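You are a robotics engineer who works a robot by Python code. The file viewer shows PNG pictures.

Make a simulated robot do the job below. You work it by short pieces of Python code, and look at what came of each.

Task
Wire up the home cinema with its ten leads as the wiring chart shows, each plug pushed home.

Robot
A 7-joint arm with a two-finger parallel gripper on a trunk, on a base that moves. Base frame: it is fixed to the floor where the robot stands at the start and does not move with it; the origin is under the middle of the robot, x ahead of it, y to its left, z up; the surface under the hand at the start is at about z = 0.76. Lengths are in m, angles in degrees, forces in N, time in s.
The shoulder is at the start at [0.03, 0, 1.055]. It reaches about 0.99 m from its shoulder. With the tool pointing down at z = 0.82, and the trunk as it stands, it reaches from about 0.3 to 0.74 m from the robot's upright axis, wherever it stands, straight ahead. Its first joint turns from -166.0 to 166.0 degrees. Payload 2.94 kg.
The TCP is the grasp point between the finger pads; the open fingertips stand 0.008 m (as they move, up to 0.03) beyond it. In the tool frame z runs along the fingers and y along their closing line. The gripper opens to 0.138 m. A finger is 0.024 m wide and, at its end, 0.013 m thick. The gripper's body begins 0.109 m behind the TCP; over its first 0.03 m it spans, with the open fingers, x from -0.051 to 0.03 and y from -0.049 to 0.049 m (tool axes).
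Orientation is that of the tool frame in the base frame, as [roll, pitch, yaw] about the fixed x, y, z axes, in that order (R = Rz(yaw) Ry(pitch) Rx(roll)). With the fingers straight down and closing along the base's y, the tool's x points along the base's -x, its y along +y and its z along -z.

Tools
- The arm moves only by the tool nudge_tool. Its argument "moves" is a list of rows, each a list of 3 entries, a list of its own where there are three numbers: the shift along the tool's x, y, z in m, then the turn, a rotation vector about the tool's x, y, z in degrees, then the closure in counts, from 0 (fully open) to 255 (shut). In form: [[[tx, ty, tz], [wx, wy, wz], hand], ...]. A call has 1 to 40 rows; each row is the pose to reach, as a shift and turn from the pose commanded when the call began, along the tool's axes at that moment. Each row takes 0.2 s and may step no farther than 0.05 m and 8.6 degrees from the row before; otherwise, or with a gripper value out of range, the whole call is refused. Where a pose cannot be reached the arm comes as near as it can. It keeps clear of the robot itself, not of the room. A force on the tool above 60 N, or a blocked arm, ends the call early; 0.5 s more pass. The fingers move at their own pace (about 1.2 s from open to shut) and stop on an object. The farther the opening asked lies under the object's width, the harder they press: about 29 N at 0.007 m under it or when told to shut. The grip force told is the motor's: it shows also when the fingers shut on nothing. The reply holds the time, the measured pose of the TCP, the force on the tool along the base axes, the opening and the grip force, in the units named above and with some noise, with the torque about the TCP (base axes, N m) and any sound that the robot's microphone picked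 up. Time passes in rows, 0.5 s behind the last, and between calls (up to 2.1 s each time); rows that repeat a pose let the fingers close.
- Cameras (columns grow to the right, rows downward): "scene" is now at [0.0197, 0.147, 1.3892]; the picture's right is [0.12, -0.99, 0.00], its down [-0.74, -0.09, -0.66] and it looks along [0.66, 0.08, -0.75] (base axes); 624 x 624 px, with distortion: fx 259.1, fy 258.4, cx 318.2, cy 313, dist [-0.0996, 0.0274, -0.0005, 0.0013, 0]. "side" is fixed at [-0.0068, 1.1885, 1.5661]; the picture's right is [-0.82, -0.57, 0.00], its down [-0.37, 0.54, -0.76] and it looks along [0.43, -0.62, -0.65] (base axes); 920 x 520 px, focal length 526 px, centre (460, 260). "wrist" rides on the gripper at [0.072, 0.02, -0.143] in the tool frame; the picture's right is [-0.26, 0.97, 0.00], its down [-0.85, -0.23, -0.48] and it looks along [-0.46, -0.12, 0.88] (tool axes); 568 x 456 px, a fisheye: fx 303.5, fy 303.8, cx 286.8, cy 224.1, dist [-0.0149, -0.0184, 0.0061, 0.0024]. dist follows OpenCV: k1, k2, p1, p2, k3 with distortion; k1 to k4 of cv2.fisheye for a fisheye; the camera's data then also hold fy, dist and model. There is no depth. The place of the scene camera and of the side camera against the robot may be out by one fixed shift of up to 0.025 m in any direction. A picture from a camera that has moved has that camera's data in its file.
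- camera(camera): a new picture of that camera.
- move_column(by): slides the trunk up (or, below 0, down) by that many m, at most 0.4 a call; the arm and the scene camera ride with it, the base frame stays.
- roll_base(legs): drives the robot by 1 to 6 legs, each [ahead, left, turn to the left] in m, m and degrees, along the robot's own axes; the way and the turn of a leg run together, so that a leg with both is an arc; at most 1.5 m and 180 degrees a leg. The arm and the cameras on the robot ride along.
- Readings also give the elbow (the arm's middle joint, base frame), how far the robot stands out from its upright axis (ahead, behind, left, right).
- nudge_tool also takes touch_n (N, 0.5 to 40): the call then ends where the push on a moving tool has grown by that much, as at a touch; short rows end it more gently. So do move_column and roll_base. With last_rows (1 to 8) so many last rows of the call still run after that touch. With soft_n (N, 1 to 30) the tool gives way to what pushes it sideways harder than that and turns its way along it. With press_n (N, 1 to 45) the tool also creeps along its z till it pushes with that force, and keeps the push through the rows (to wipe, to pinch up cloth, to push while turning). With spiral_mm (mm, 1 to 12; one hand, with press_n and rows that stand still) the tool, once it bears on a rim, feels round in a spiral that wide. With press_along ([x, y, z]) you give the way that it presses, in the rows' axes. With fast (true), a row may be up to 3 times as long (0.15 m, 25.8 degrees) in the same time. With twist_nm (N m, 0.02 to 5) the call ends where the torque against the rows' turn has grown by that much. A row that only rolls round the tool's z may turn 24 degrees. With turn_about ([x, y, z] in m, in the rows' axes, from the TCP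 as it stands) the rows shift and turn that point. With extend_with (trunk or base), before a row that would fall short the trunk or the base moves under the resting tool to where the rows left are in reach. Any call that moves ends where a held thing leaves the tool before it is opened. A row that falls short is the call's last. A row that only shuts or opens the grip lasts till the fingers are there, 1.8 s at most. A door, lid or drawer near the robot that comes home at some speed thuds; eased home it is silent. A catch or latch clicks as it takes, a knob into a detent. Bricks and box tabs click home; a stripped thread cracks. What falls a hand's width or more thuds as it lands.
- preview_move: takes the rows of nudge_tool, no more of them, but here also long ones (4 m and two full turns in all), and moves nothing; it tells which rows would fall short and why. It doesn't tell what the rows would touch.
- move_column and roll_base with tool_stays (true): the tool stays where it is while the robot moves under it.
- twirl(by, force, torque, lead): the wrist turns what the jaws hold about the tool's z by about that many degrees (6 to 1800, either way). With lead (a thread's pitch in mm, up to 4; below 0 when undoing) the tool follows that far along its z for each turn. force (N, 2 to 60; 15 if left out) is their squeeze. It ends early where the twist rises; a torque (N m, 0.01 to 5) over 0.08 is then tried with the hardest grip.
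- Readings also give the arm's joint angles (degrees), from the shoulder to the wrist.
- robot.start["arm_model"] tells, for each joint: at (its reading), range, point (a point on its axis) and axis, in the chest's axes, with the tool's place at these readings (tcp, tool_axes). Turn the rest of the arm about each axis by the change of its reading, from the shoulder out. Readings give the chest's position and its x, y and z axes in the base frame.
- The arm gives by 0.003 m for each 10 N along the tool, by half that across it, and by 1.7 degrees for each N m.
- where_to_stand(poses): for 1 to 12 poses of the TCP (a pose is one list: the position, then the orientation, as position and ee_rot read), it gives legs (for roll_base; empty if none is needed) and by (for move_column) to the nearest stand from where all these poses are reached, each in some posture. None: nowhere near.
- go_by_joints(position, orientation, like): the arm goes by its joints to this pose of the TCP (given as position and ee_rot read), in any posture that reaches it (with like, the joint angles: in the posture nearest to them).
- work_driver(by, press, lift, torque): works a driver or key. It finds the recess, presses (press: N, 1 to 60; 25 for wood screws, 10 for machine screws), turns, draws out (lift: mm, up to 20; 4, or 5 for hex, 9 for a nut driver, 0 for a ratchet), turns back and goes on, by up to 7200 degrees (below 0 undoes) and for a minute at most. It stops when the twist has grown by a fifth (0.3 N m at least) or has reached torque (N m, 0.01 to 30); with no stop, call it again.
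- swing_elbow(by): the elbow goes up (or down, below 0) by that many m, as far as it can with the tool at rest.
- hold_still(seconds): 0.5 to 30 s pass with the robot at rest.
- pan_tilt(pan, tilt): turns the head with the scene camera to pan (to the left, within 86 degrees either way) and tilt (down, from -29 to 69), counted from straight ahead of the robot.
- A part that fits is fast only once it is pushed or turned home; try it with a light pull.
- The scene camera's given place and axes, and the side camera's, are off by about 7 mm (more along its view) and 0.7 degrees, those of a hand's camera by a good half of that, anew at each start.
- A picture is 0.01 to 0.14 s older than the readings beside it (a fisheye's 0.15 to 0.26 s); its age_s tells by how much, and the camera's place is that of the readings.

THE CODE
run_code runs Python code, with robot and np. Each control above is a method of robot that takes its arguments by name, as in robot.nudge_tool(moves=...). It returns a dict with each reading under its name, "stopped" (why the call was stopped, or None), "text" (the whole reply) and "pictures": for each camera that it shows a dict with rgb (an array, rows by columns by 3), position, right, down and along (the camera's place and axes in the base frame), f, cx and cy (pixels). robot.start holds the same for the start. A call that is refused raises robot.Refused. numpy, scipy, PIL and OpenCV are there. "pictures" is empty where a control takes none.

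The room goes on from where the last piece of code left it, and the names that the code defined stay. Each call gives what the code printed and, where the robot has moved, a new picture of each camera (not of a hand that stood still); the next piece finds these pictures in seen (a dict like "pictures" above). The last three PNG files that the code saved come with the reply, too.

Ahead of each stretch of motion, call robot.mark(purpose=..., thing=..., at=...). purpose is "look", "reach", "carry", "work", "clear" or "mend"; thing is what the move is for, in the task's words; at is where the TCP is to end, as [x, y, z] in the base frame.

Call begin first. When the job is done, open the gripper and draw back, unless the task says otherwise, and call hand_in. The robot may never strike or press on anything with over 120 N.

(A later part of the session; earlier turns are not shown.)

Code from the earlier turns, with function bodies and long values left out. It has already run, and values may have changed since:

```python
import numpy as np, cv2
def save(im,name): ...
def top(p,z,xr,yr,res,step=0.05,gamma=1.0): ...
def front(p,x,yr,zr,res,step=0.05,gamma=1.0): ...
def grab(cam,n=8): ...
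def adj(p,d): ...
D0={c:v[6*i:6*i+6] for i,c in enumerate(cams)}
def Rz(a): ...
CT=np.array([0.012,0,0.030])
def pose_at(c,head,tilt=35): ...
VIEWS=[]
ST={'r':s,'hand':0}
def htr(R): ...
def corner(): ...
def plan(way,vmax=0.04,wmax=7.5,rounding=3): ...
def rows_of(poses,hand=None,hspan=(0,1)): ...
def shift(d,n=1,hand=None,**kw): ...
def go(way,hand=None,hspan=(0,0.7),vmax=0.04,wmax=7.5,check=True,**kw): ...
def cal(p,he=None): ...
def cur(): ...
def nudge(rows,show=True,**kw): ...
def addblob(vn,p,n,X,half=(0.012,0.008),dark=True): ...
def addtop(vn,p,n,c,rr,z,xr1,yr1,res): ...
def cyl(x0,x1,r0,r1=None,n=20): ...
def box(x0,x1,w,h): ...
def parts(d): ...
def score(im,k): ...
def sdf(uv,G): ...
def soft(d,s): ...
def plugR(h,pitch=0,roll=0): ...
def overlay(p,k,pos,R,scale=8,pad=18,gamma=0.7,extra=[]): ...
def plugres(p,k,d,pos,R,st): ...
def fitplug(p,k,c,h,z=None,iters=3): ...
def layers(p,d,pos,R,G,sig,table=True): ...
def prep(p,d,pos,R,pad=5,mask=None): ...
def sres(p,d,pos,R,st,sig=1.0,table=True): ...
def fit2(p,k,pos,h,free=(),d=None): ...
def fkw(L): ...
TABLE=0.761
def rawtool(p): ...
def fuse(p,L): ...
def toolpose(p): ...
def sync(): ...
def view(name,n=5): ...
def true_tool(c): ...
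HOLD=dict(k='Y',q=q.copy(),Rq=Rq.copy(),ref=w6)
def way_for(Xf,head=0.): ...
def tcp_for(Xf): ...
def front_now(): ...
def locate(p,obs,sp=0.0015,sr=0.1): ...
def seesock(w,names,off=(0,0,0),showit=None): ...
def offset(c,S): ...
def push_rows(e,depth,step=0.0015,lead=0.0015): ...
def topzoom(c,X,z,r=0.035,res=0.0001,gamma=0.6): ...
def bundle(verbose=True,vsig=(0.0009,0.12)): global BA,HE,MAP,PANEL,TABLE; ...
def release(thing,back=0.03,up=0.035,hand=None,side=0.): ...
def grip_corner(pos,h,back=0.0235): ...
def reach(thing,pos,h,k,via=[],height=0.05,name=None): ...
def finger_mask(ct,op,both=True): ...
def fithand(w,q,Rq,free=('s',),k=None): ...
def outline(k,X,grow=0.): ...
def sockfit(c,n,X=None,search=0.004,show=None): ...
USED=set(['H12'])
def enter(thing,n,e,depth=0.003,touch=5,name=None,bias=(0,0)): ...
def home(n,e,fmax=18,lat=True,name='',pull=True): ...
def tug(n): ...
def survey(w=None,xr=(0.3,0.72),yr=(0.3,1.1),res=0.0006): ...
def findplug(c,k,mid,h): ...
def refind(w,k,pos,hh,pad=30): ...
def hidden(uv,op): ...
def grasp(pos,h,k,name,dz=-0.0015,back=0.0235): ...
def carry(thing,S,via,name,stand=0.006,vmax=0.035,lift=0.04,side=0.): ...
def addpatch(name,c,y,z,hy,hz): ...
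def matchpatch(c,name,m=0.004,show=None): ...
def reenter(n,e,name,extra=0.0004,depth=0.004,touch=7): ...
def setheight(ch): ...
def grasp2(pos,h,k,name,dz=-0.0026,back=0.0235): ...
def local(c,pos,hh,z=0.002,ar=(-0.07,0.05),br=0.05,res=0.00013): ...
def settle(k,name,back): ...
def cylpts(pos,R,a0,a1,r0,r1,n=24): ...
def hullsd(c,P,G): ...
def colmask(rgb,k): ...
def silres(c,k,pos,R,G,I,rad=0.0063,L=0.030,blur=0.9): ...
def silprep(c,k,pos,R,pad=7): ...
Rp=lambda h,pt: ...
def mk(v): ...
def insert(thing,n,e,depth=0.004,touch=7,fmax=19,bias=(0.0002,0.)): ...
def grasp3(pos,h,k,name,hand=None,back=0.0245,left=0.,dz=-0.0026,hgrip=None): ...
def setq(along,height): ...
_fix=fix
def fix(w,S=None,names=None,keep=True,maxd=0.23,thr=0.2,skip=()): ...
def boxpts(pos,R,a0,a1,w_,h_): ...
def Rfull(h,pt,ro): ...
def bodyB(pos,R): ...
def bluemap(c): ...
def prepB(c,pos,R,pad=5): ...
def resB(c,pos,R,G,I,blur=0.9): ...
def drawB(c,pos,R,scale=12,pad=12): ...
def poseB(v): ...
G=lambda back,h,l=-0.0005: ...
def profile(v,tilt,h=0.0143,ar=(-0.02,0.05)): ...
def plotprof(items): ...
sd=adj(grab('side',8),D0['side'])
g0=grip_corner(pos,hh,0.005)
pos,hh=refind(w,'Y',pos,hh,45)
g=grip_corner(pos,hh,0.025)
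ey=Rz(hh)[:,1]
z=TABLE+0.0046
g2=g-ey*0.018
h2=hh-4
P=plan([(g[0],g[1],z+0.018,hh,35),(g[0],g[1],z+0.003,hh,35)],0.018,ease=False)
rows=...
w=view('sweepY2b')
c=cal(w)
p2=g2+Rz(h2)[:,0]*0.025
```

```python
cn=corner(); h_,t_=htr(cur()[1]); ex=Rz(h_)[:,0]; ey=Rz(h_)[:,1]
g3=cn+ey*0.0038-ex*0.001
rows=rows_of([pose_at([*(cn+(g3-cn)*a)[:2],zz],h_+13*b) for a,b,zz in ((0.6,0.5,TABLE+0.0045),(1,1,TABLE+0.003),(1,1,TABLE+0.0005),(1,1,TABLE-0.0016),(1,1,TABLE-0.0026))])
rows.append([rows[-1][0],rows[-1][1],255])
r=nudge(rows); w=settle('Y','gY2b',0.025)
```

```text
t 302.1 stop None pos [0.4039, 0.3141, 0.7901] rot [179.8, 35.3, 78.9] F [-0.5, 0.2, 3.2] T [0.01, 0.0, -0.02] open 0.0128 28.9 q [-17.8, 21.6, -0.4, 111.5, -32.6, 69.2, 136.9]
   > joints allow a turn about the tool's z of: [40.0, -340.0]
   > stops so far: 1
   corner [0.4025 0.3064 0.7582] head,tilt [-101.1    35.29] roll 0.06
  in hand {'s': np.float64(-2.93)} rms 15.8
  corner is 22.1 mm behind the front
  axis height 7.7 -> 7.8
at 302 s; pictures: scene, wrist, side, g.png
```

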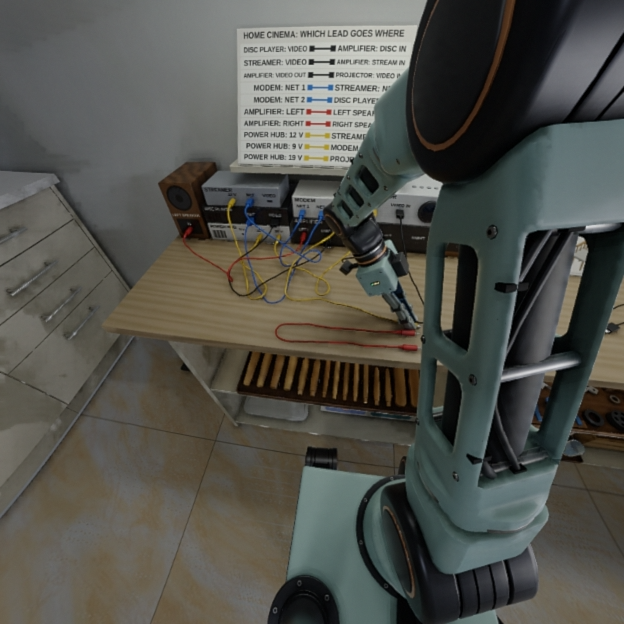

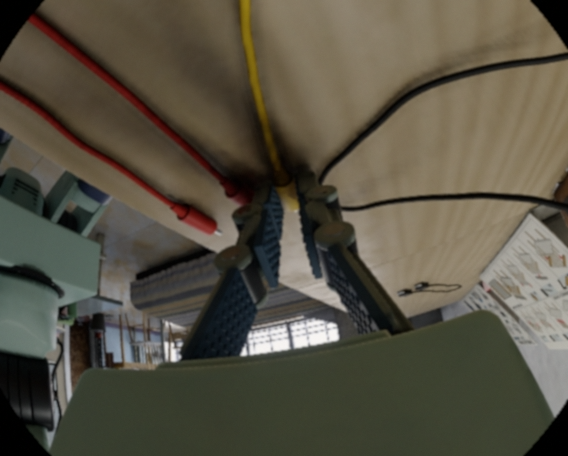

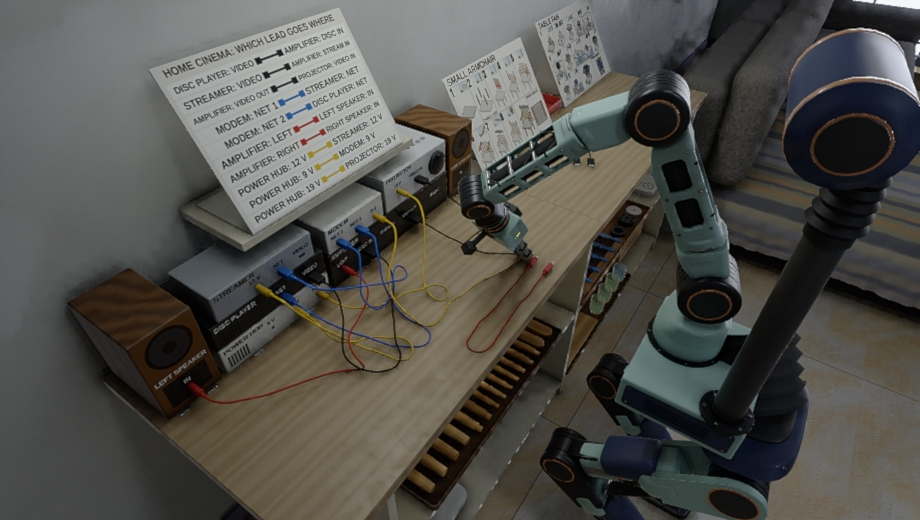

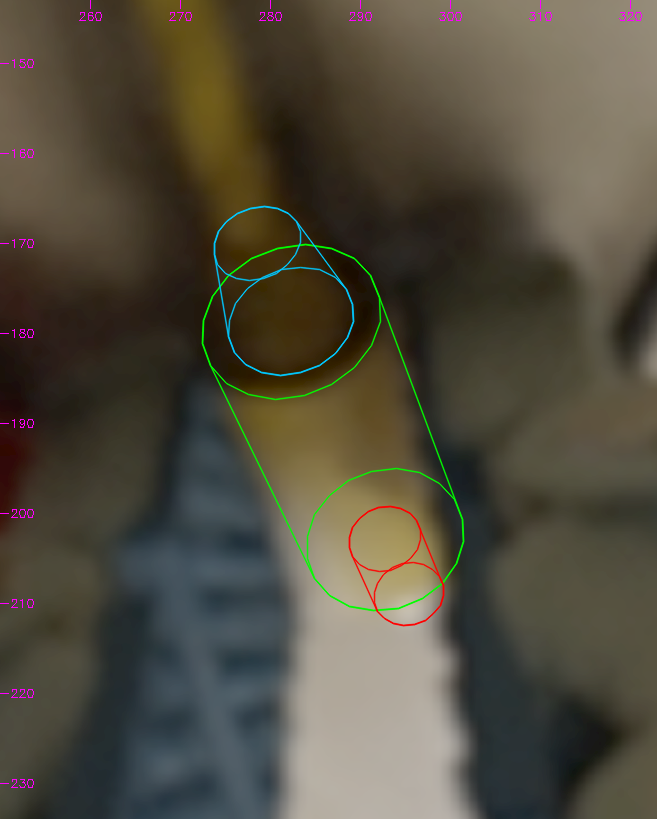

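```python
print(MAP['DNET'],MAP['S12'],MAP['H9'],(HOLD['q']-CT)@HOLD['Rq']*1e3)
setq(0.0219,0.0076); cn=corner()
robot.mark(purpose='carry',thing='yellow plug to POWER HUB 9 V',at=tcp_for(MAP['H9']))
r=go([(cn[0]+0.002,cn[1],cn[2]+0.035,-101,35),(0.43,0.40,0.875,-70,35),(0.475,0.60,0.90,-22,35),(0.515,0.78,0.885,12,35),(0.555,0.845,0.84,20,35),(0.585,0.848,0.80,14,35)],vmax=0.04)
w=view('midH9',3); sd=survey(None,(0.36,0.72),(0.4,1.0))
```

```text
[0.693  0.7611 0.8414] [0.693  0.8063 0.9019] [0.693  0.8014 0.7873] [21.9031 -0.0087  7.8   ]
t 306.9 stop None pos [0.5784, 0.847, 0.8324] rot [179.7, 35.0, -166.1] F [-0.7, 0.2, -0.2] T [-0.01, 0.0, -0.03] open 0.0128 28.3 q [-37.2, 48.6, 22.7, 60.3, -47.9, 51.5, 58.5]
   > joints allow a turn about the tool's z of: [160.0, -240.0]
   > stops so far: 1
   corner [0.5845 0.8479 0.7991] head,tilt [14.04 34.98] roll 0.17
at 307 s; pictures: scene, wrist, side, a.png
```

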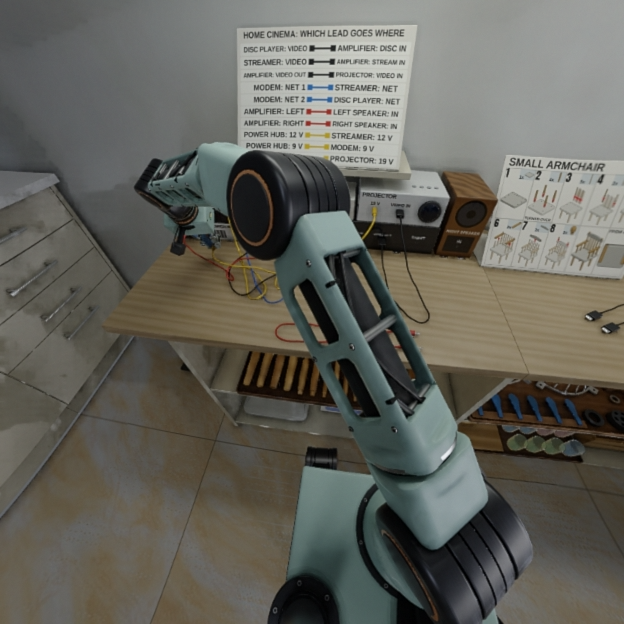

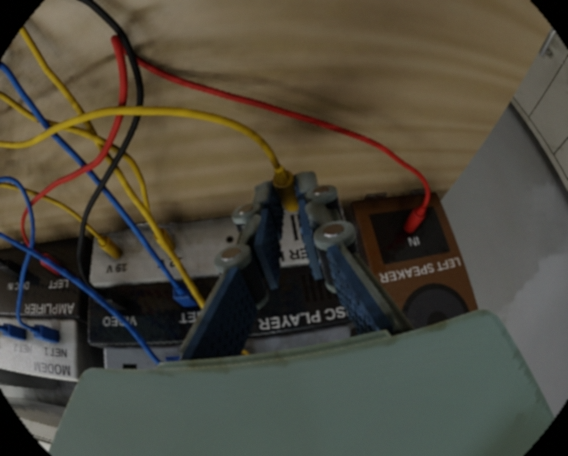

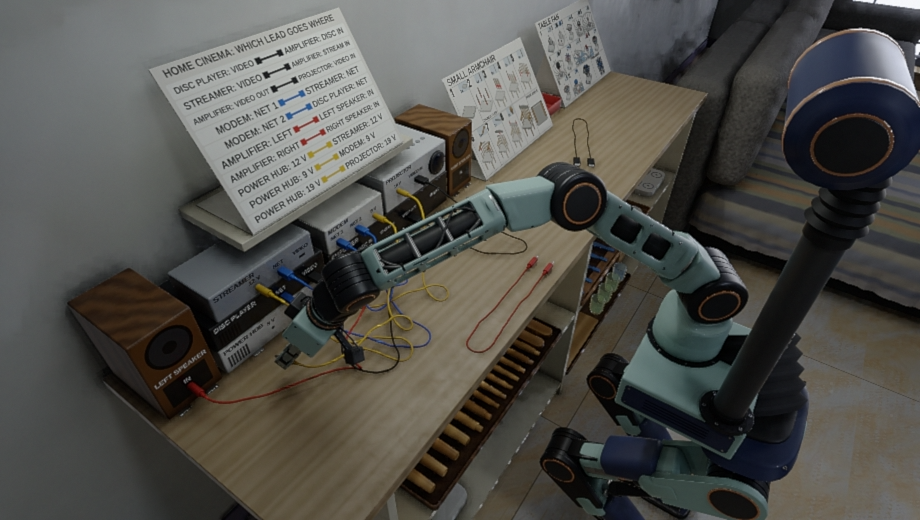

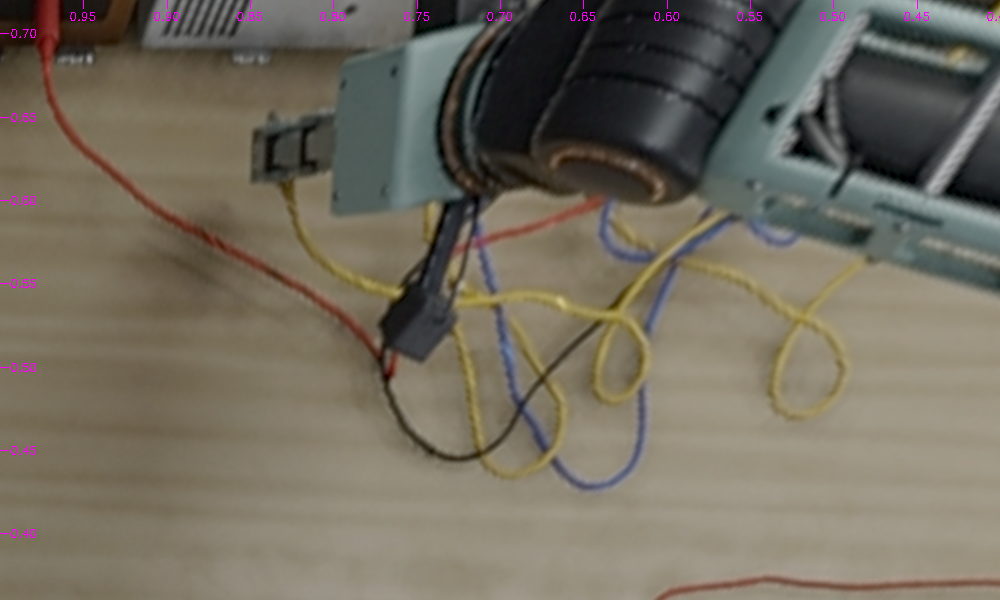

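```python
w=carry('yellow plug to POWER HUB 9 V',MAP['H9'],[],'preH9',lift=0,side=0.035,vmax=0.02)
c_=fix(w,MAP['H9'],skip=('H9',)); e=offset(c_,MAP['H9'])
```

```text
t 308.9 stop None pos [0.6492, 0.8017, 0.8123] rot [179.6, 35.4, -179.9] F [-0.9, -0.1, -0.3] T [0.03, -0.04, -0.02] open 0.0128 28.2 q [-37.1, 57.7, 18.0, 45.1, -46.6, 58.4, 62.0]
   > joints allow a turn about the tool's z of: [120.0, -240.0]
   > stops so far: 1
   corner [0.6558 0.8018 0.7799] head,tilt [ 0.26 35.32] roll 0.33
  nose-socket mm [-6.27  0.51  0.26] plug roll,pitch(down+),yaw [ 0.27 -0.04  0.26]
  shift mm [ 0.8   0.53 -0.01] deg [ 0.01  0.03 -0.01] px {'plateR': (0.1, 0.0), 'plateRU': (-0.3, -0.2), 'KER': (0.0, 0.1), 'grille': (-0.0, -0.2), 'POWER': (0.2, 0.3)}
  nose-socket mm [-5.53  1.02  0.14] plug roll,pitch(down+),yaw [ 0.28 -0.    0.25]
at 309 s; pictures: scene, wrist, side, f.png, g.png
```

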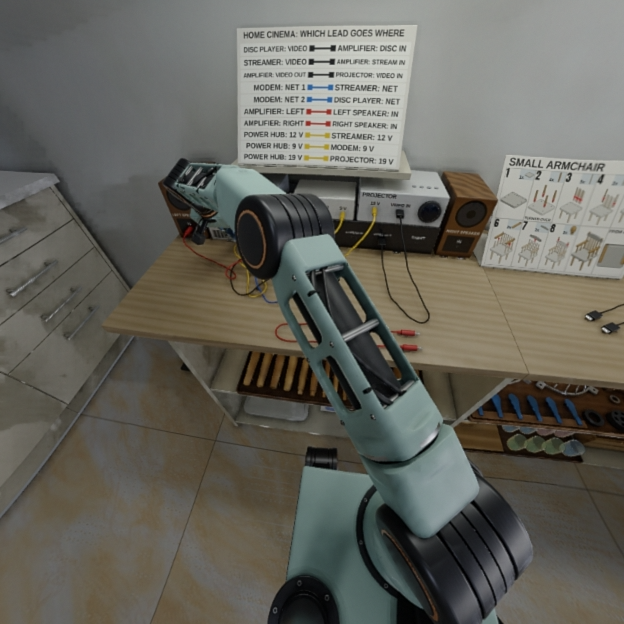

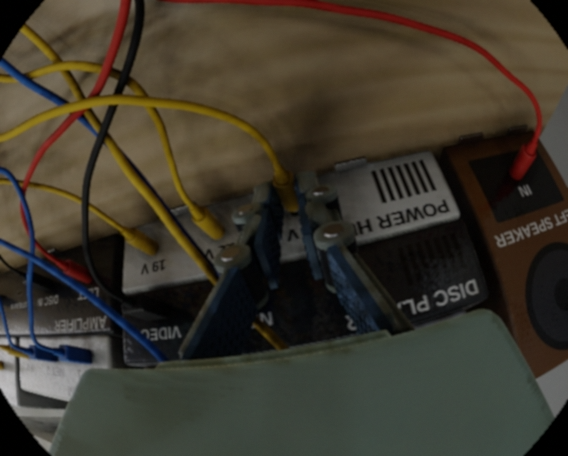

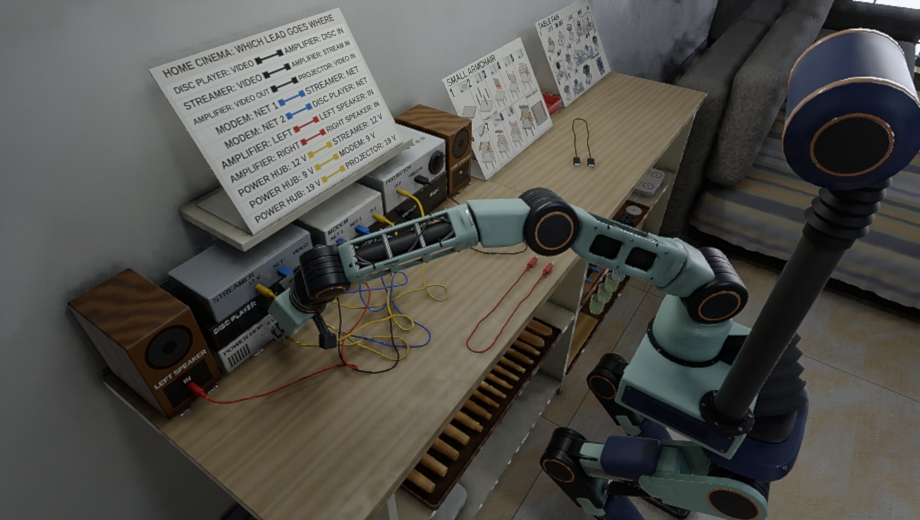

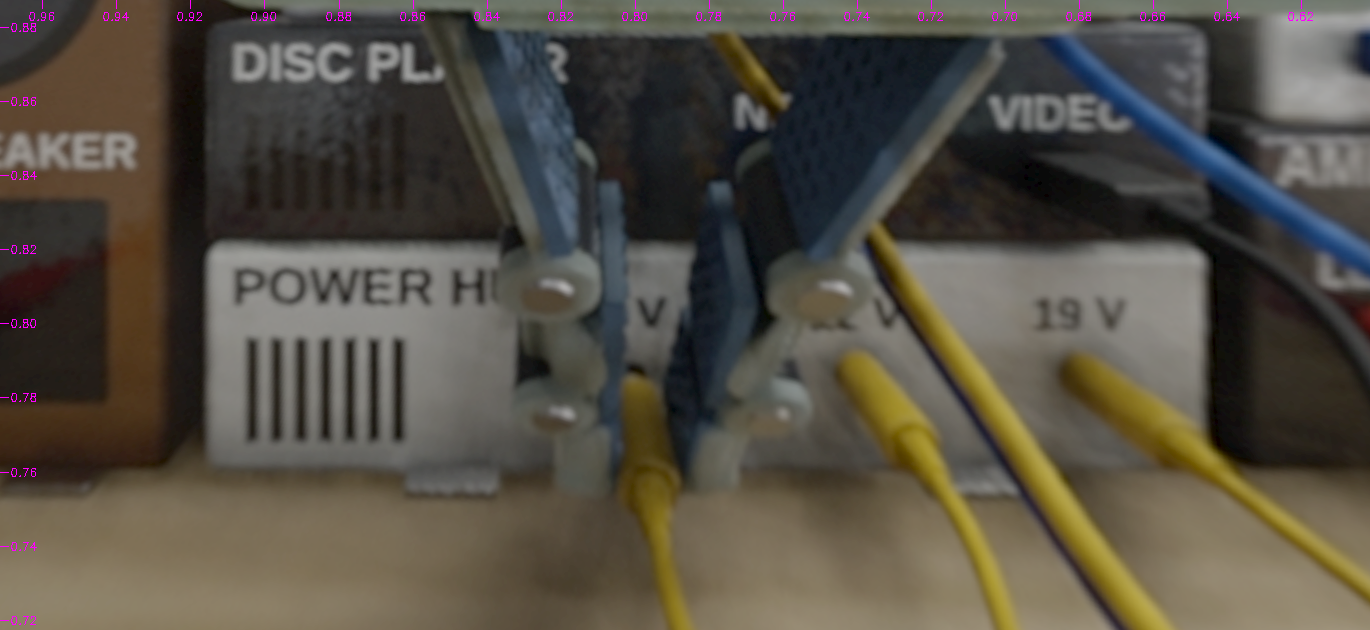

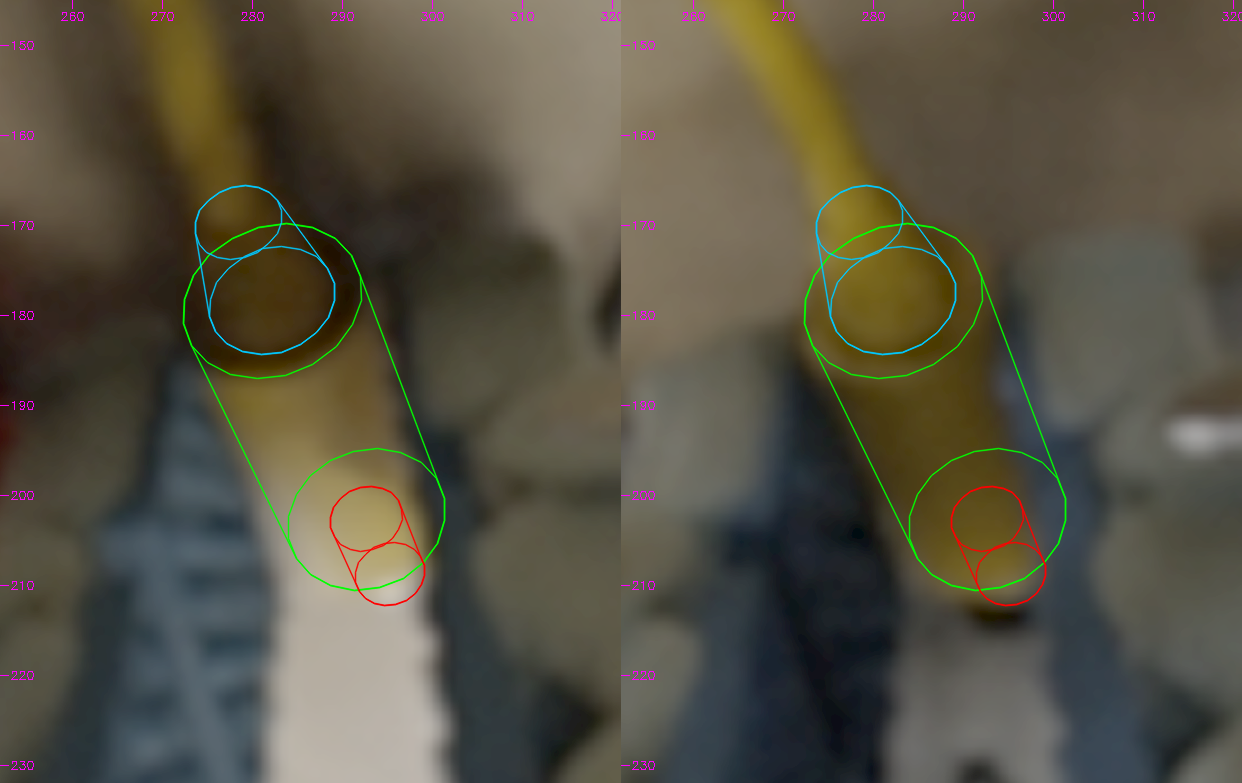

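```python
def tug(n):
    f=max(0,-ST['r']['force'][0]); back=f/2200+0.0026
    r=shift([-back,0,-0.0003],3); USED.add(n)
    w=view('tug'+n,2); c=fix(w,MAP[n],keep=False); return offset(c,MAP[n])
r,e=insert('push the yellow plug home in POWER HUB 9 V','H9',e,bias=(0.0003,0.0))
print(USED)
```

```text
t 310.3 stop None pos [0.6558, 0.801, 0.8136] rot [179.6, 35.2, -179.8] F [-2.7, -0.4, -0.3] T [-0.02, 0.0, -0.04] open 0.0128 28.8 q [-36.9, 59.2, 18.3, 41.9, -46.0, 59.4, 60.1]
   > joints allow a turn about the tool's z of: [120.0, -230.0]
   > stops so far: 1
   corner [0.6631 0.8015 0.7812] head,tilt [ 0.33 35.21] roll 0.36
  shift mm [-0.03  0.18 -0.55] deg [-0.05  0.07 -0.02] px {'plateR': (-0.1, -0.0), 'plateRU': (-0.2, -0.1), 'KER': (0.1, 0.1), 'grille': (-0.0, -0.2), 'POWER': (0.2, 0.3)}
  nose-socket mm [0.84 0.27 0.65] plug roll,pitch(down+),yaw [0.25 0.14 0.31]
NOT CLEARLY IN
{'DNET', 'P19', 'DVID', 'H12', 'AVOUT', 'MN2', 'ALEFT', 'H19', 'MN1', 'ADISC', 'S12', 'PVID', 'SNET', 'LS', 'M9'}
at 310 s; pictures: scene, wrist, side, g.png
```

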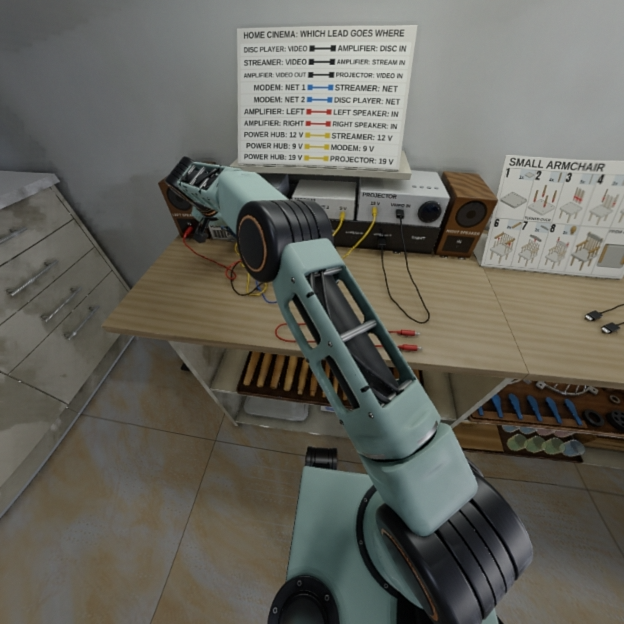

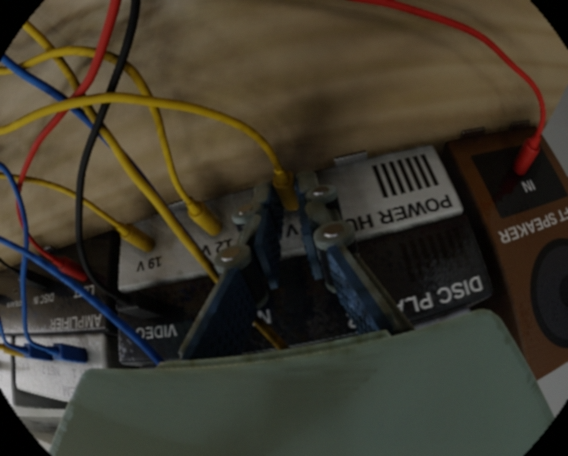

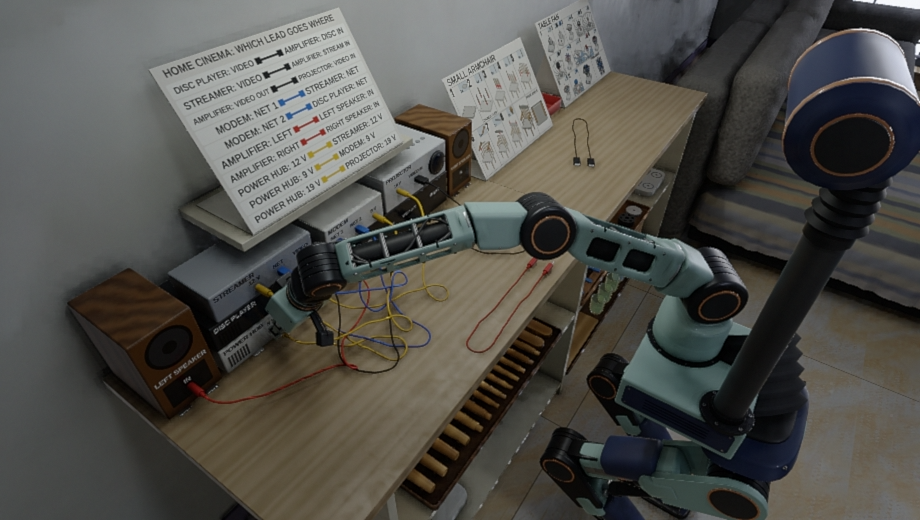

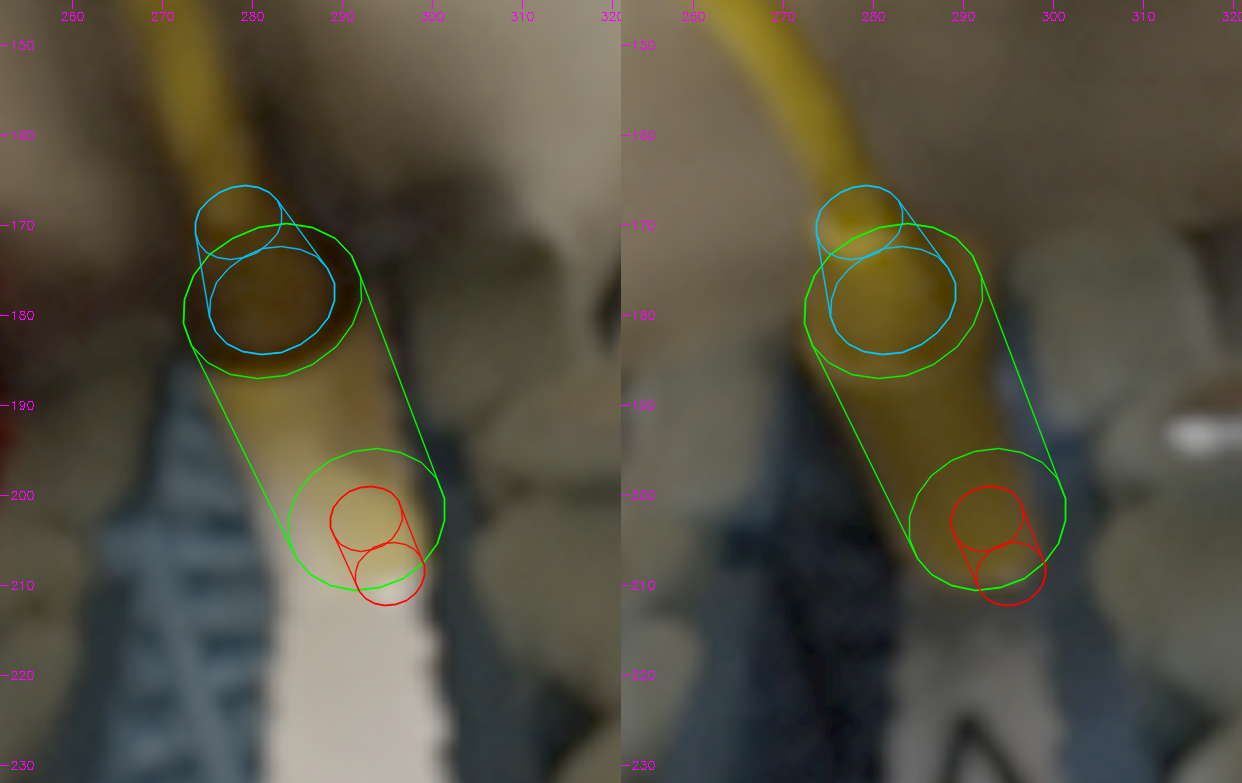

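```python
r,e=home('H9',e-[0,0.0003,0],19); print(USED)
```

```text
t 312.7 stop stopped in row 8: the force on the tool changed by as much as was asked; the commanded pose now lies on the row's line, as far along as the tool got pos [0.6634, 0.8013, 0.8108] rot [179.7, 34.4, -179.8] F [-4.5, 0.3, 0.2] T [0.04, 0.04, 0.03] open 0.0128 28.1 q [-36.9, 61.5, 18.7, 37.4, -45.1, 61.2, 57.5]
   > joints allow a turn about the tool's z of: [120.0, -230.0]
   > heard: snap
   > stops so far: 1
   > stopped in row 8: the force on the tool changed by as much as was asked; the commanded pose now lies on the row's line, as far along as the tool got
   corner [0.6701 0.8014 0.7794] head,tilt [ 0.39 34.5 ] roll 0.24
  shift mm [0.84 0.12 0.27] deg [ 0.03  0.04 -0.04] px {'plateR': (0.0, 0.0), 'plateRU': (-0.1, -0.3), 'KER': (-0.1, 0.2), 'grille': (-0.0, -0.2), 'POWER': (0.2, 0.3)}
  nose-socket mm [ 8.89  0.24 -0.64] plug roll,pitch(down+),yaw [0.21 0.83 0.35]
t 313.7 stop None pos [0.6629, 0.8013, 0.8105] rot [179.9, 35.3, -179.8] F [6.3, 4.6, -2.7] T [0.07, -0.12, 0.15] open 0.0128 28.5 q [-37.2, 60.6, 17.9, 39.3, -45.8, 60.2, 59.0]
   > joints allow a turn about the tool's z of: [120.0, -230.0]
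   > stops so far: 1
   corner [0.67   0.8012 0.7792] head,tilt [ 0.22 35.31] roll 0.05
  shift mm [ 1.26  0.31 -0.03] deg [ 0.02  0.05 -0.04] px {'plateR': (0.1, 0.0), 'plateRU': (-0.1, -0.3), 'KER': (-0.1, 0.1), 'grille': (-0.1, -0.3), 'POWER': (0.2, 0.4)}
  nose-socket mm [ 9.04  0.14 -0.65] plug roll,pitch(down+),yaw [0.01 0.02 0.18]
{'DNET', 'P19', 'DVID', 'H12', 'AVOUT', 'MN2', 'ALEFT', 'H19', 'H9', 'MN1', 'ADISC', 'S12', 'PVID', 'SNET', 'LS', 'M9'}
at 314 s; pictures: scene, wrist, side, g.png
```

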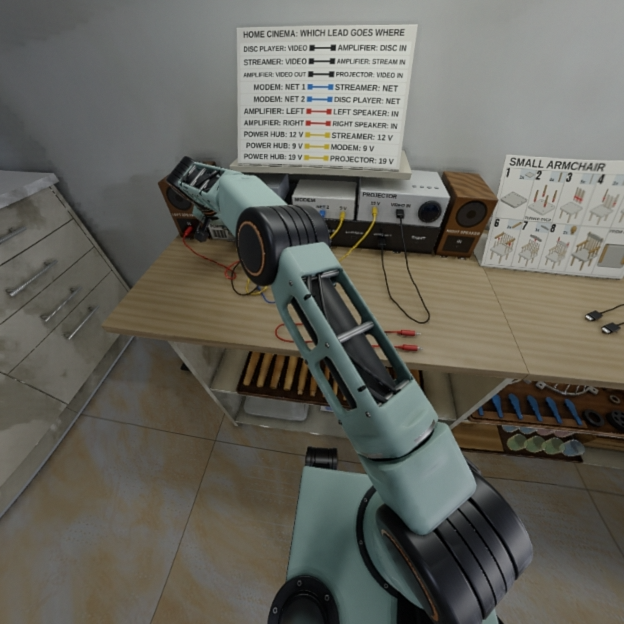

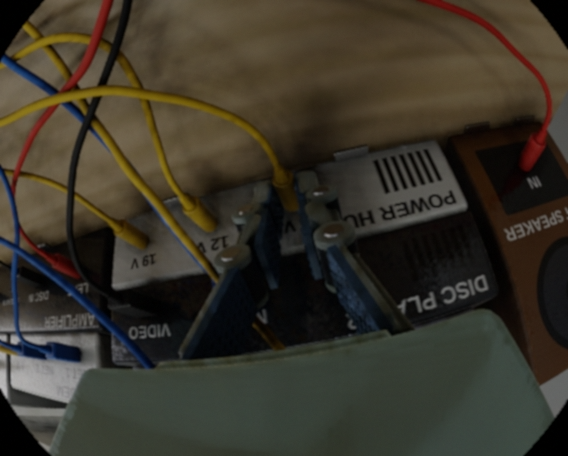

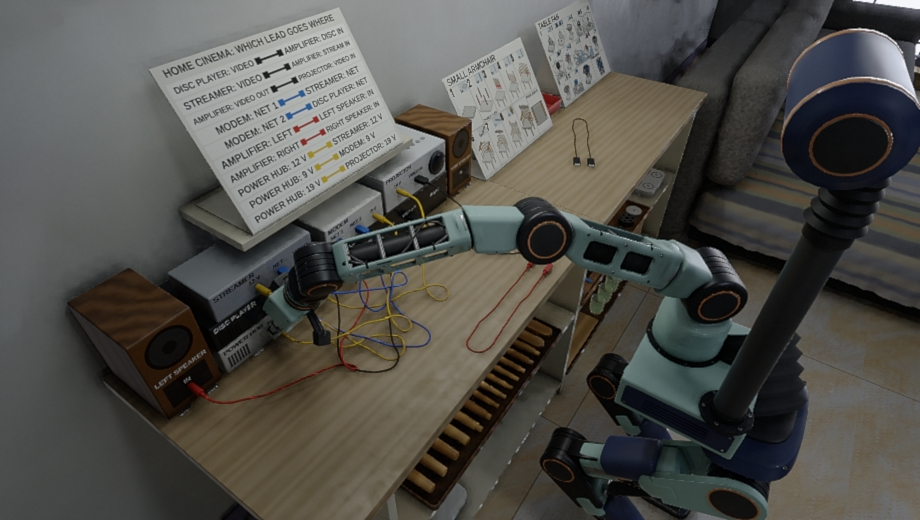

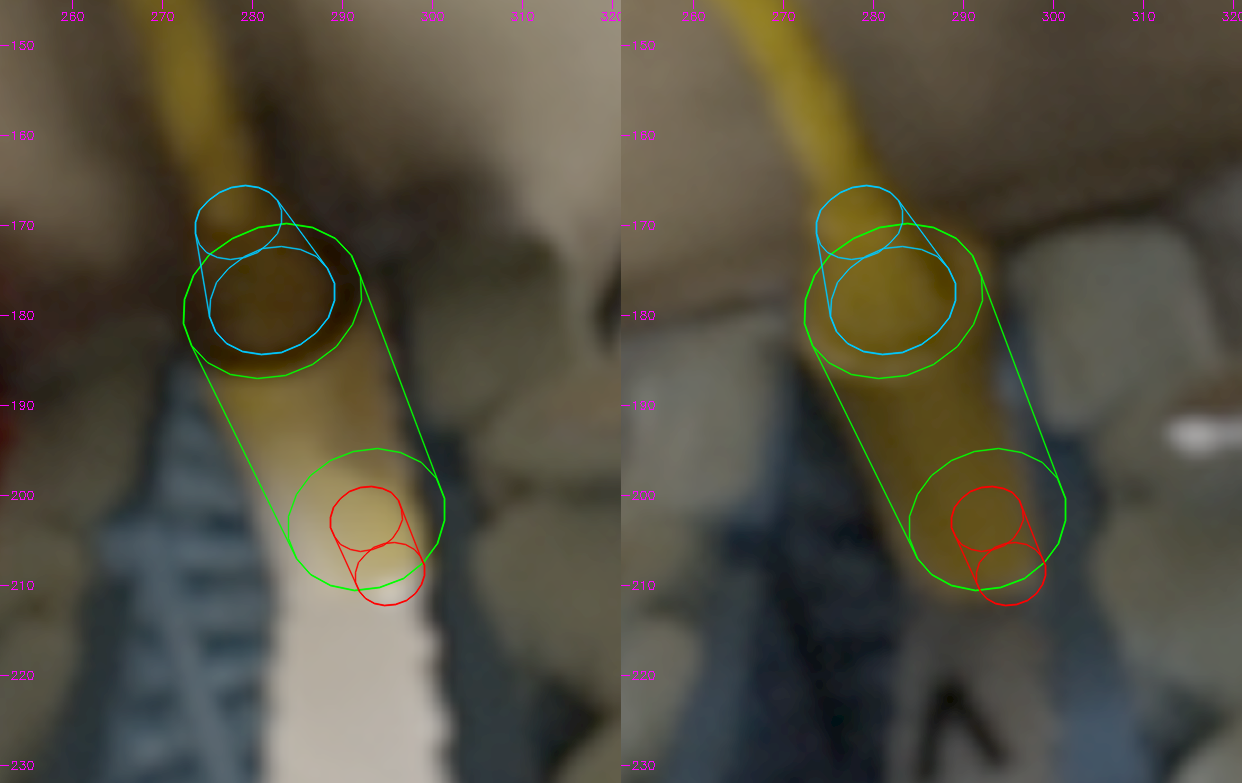

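```python
sd=adj(grab('side',6),D0['side']); pos,hh=findplug(sd,'R',np.array([0.376,0.308]),-90)
r=release('yellow plug in POWER HUB 9 V',back=0.04,up=0.025,hand=219,side=0.006)
w=reach('plug of the red lead (RIGHT)',pos,hh,'R',via=[(0.575,0.815,0.86,0,35),(0.49,0.70,0.905,-20,35),(0.41,0.44,0.87,-70,35)],name='preR2a')
pos,hh=refind(w,'R',pos,hh,45)
save(local(cal(w),pos,hh,0.0065),'b.png')
```

```text
plug R [0.3823 0.2764 0.7662] -76.9 rms 24.1
t 315.9 stop None pos [0.6199, 0.8059, 0.8372] rot [179.9, 35.2, -179.8] F [0.8, 1.0, 1.0] T [0.0, -0.01, 0.0] open 0.0194 0.1 q [-38.7, 52.6, 17.0, 50.7, -45.9, 59.2, 64.4]
   > joints allow a turn about the tool's z of: [130.0, -240.0]
   > stops so far: 1
   corner [0.627  0.8053 0.8044] head,tilt [ 0.25 35.25] roll 0.02
t 320.1 stop None pos [0.3736, 0.3081, 0.8434] rot [179.6, 35.0, 103.0] F [-0.3, -0.3, -0.7] T [-0.03, -0.03, 0.02] open 0.0262 0.0 q [-27.5, 3.6, -6.8, 125.7, -39.2, 62.4, 120.4]
   > joints allow a turn about the tool's z of: [50.0, -290.0]
   > stops so far: 1
   corner [0.3754 0.3005 0.8106] head,tilt [-76.88  34.91] roll 0.26
  plug R [0.376  0.2941 0.7662] -88.1 rms 7.0
at 320 s; pictures: scene, wrist, side, a.png, b.png
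```

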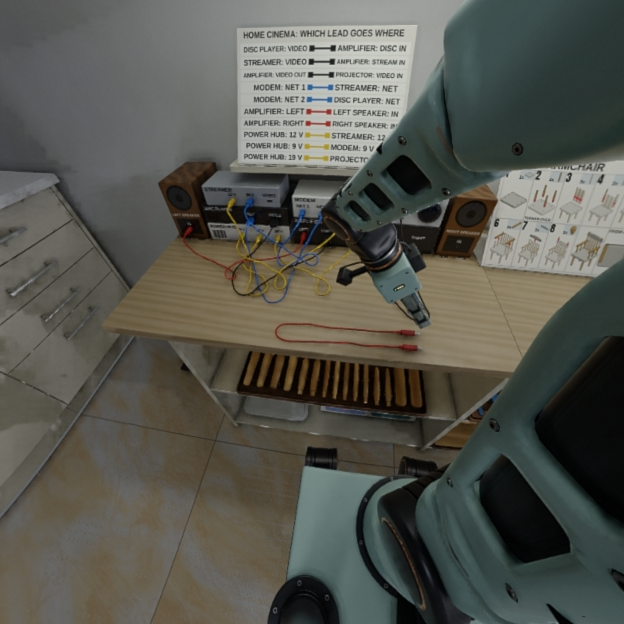

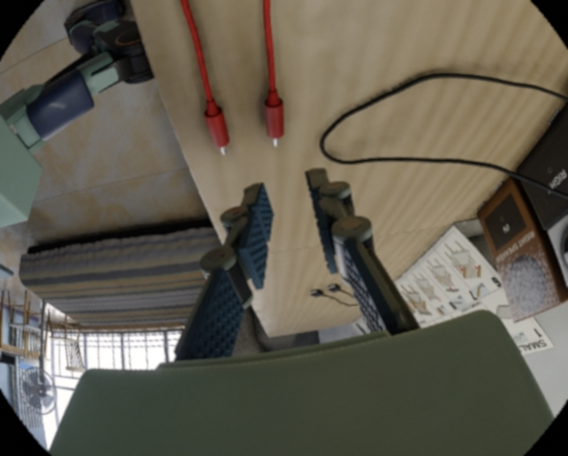

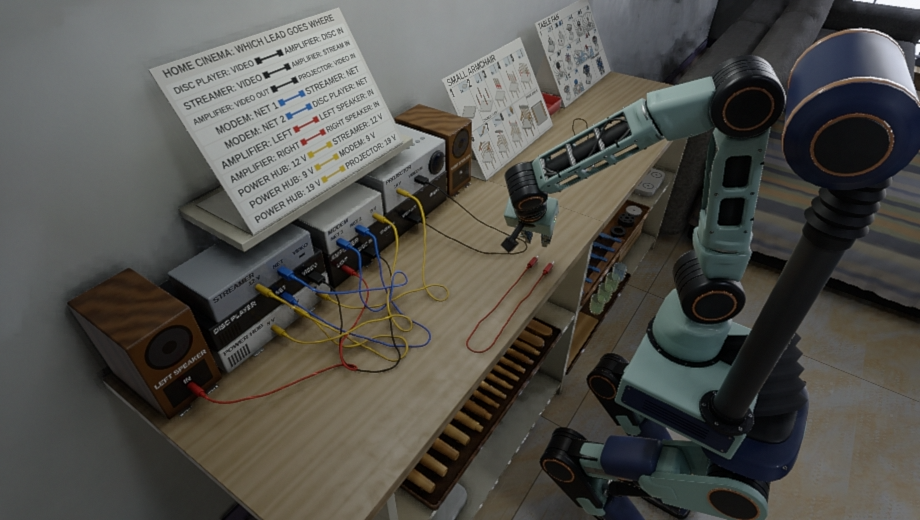

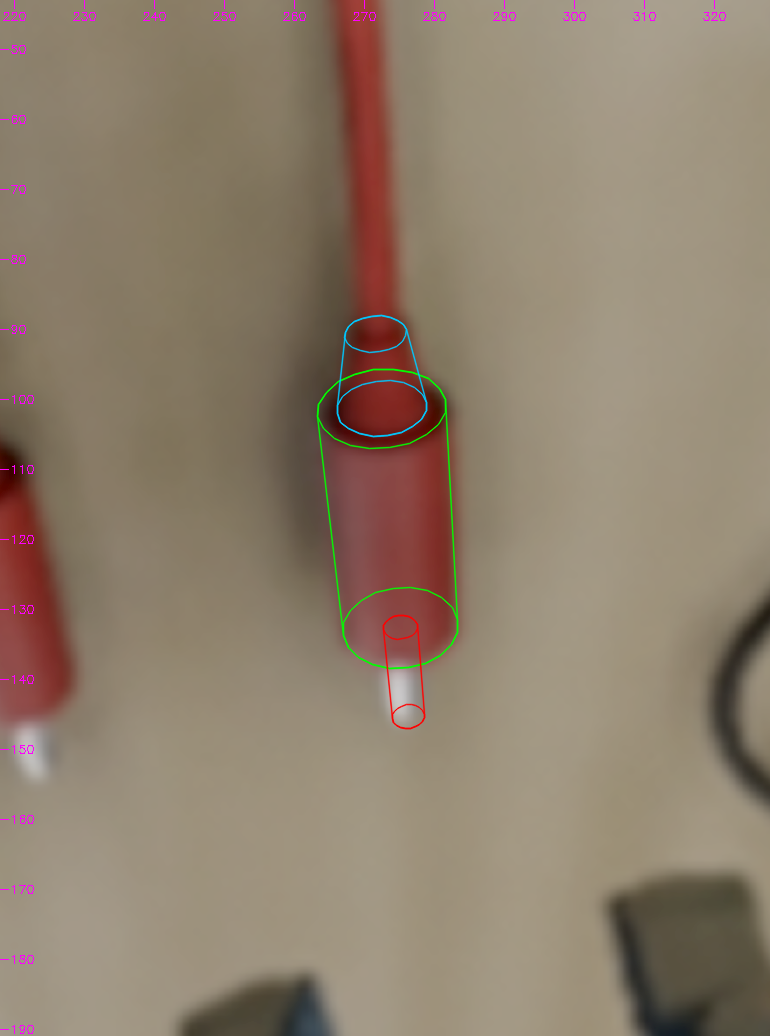

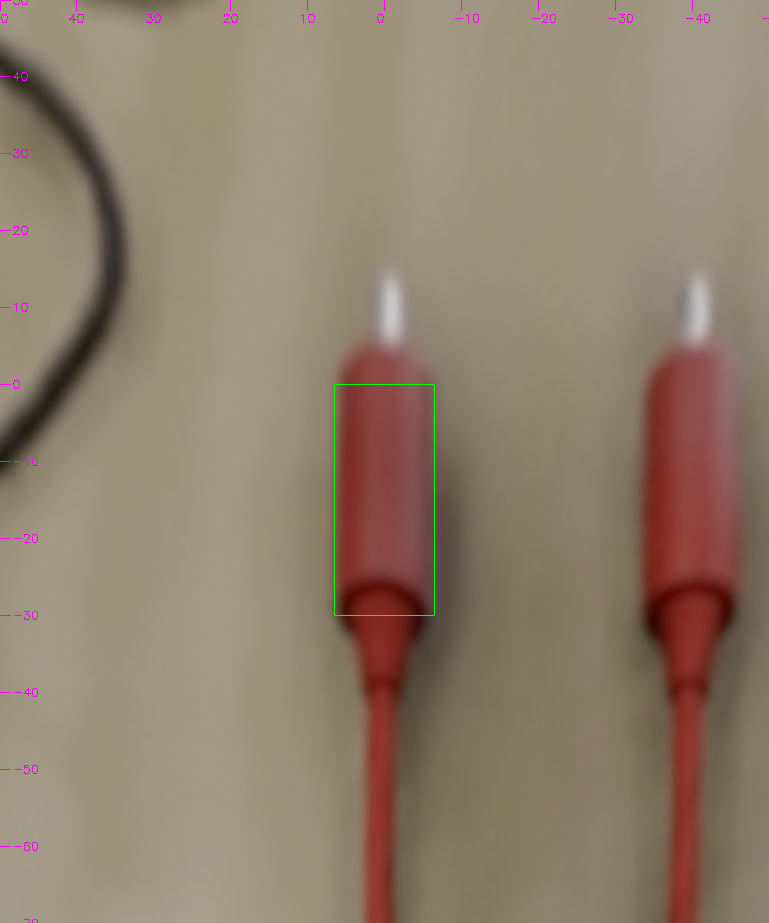

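```python
hh=-89.3
w=grasp3(pos,hh,'R','gR2a',hand=209,back=0.0245)
```

```text
t 322.3 stop None pos [0.3765, 0.3271, 0.7902] rot [-179.8, 35.1, 90.6] F [1.5, -0.3, 1.3] T [0.03, -0.05, 0.02] open 0.0125 28.3 q [-28.3, 15.3, -6.8, 121.2, -34.8, 62.9, 133.0]
   > joints allow a turn about the tool's z of: [40.0, -310.0]
   > stops so far: 1
   corner [0.3759 0.3196 0.7581] head,tilt [-89.55  35.14] roll -0.21
  in hand {'s': np.float64(2.52)} rms 16.4
  corner is 27.0 mm behind the front
  axis height 7.7 -> 7.5
at 322 s; pictures: scene, wrist, side, g.png
```

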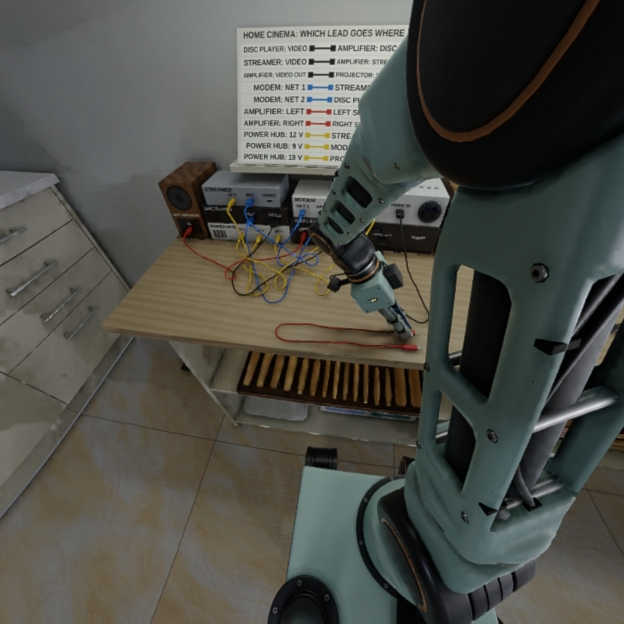

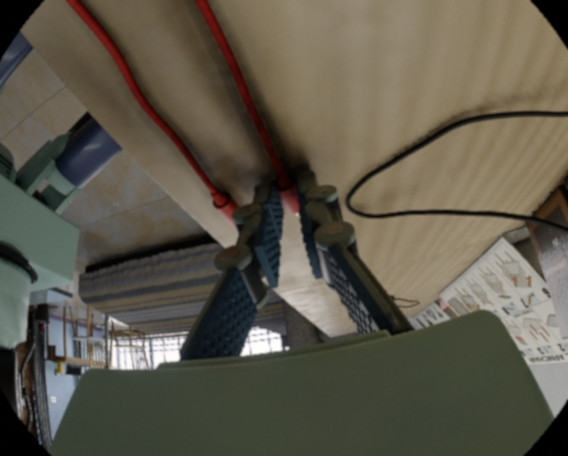

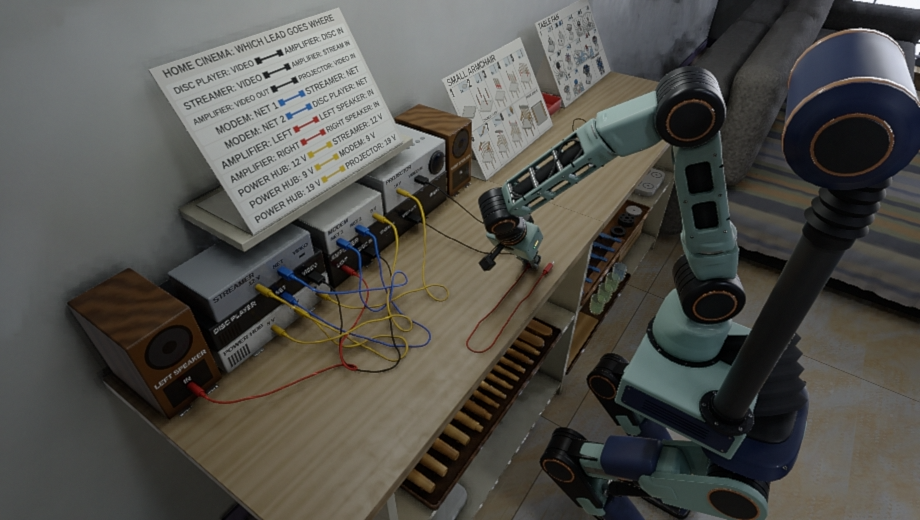

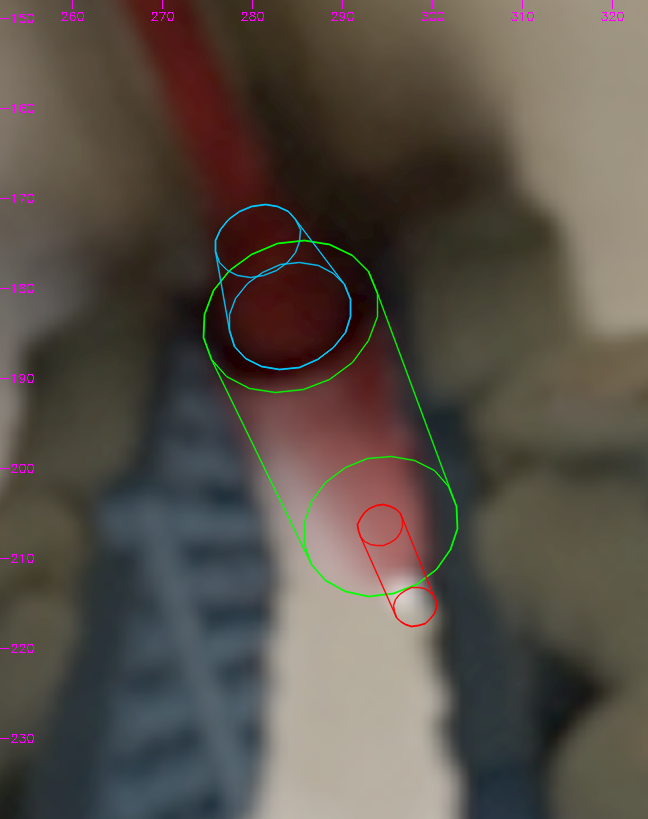

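```python
setq(0.0262,0.0076)
VV={v['name']:v for v in VIEWS}; ims=[]; CL={}
for nm,names in (('preAVOUT',['ASTR','ADISC','ARIGHT','M9']),('outAVOUT',['ASTR','ADISC','ARIGHT','M9','P19','PVID']),('outPVID',['ASTR','ARIGHT','M9','P19']),('prePVID',['ASTR','ARIGHT','M9','P19'])):
    c=_fix(VV[nm],names=names,keep=False); CL[nm]=c; show=[]
    uv,Xb,sc=sockfit(c,'RS',search=0.004,show=show); print(nm,Xb,sc)
    ims.append(front(c,PANEL,(0.06,0.5),(0.77,0.87),0.0004,0.02,0.55))
save(np.vstack(ims),'f.png')
```

```text
shift mm [-2.96 -0.37 -0.48] deg [ 0.03  0.03 -0.1 ] px {'ASTR': (-0.0, -0.1), 'ADISC': (-0.0, 0.1), 'ARIGHT': (-0.0, -0.0), 'M9': (0.1, 0.0)}
preAVOUT [0.693  0.1414 0.7994] 0.08877860408031175
  shift mm [-0.61 -1.   -0.23] deg [-0.02 -0.01 -0.04] px {'ASTR': (-0.0, -0.1), 'ADISC': (-0.1, 0.1), 'ARIGHT': (0.1, -0.0), 'M9': (0.1, -0.0), 'PVID': (-0.1, 0.1)}
outAVOUT [0.693  0.1409 0.7994] 0.03070737599035624
  shift mm [-0.89 -0.1  -1.38] deg [ 0.04  0.14 -0.07] px {'ASTR': (-0.2, 0.1), 'ARIGHT': (0.0, -0.2), 'M9': (0.1, -0.0), 'P19': (0.0, 0.1)}
outPVID [0.693  0.1411 0.7997] 0.07395322783481308
  shift mm [-1.55 -1.61  0.32] deg [ 0.03  0.14 -0.1 ] px {'ASTR': (-0.0, -0.1), 'ARIGHT': (-0.0, -0.1), 'M9': (-0.0, -0.0), 'P19': (0.0, 0.1)}
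prePVID [0.693  0.1412 0.7998] 0.017043270358178965
at 322 s; pictures: s.png, f.png
```

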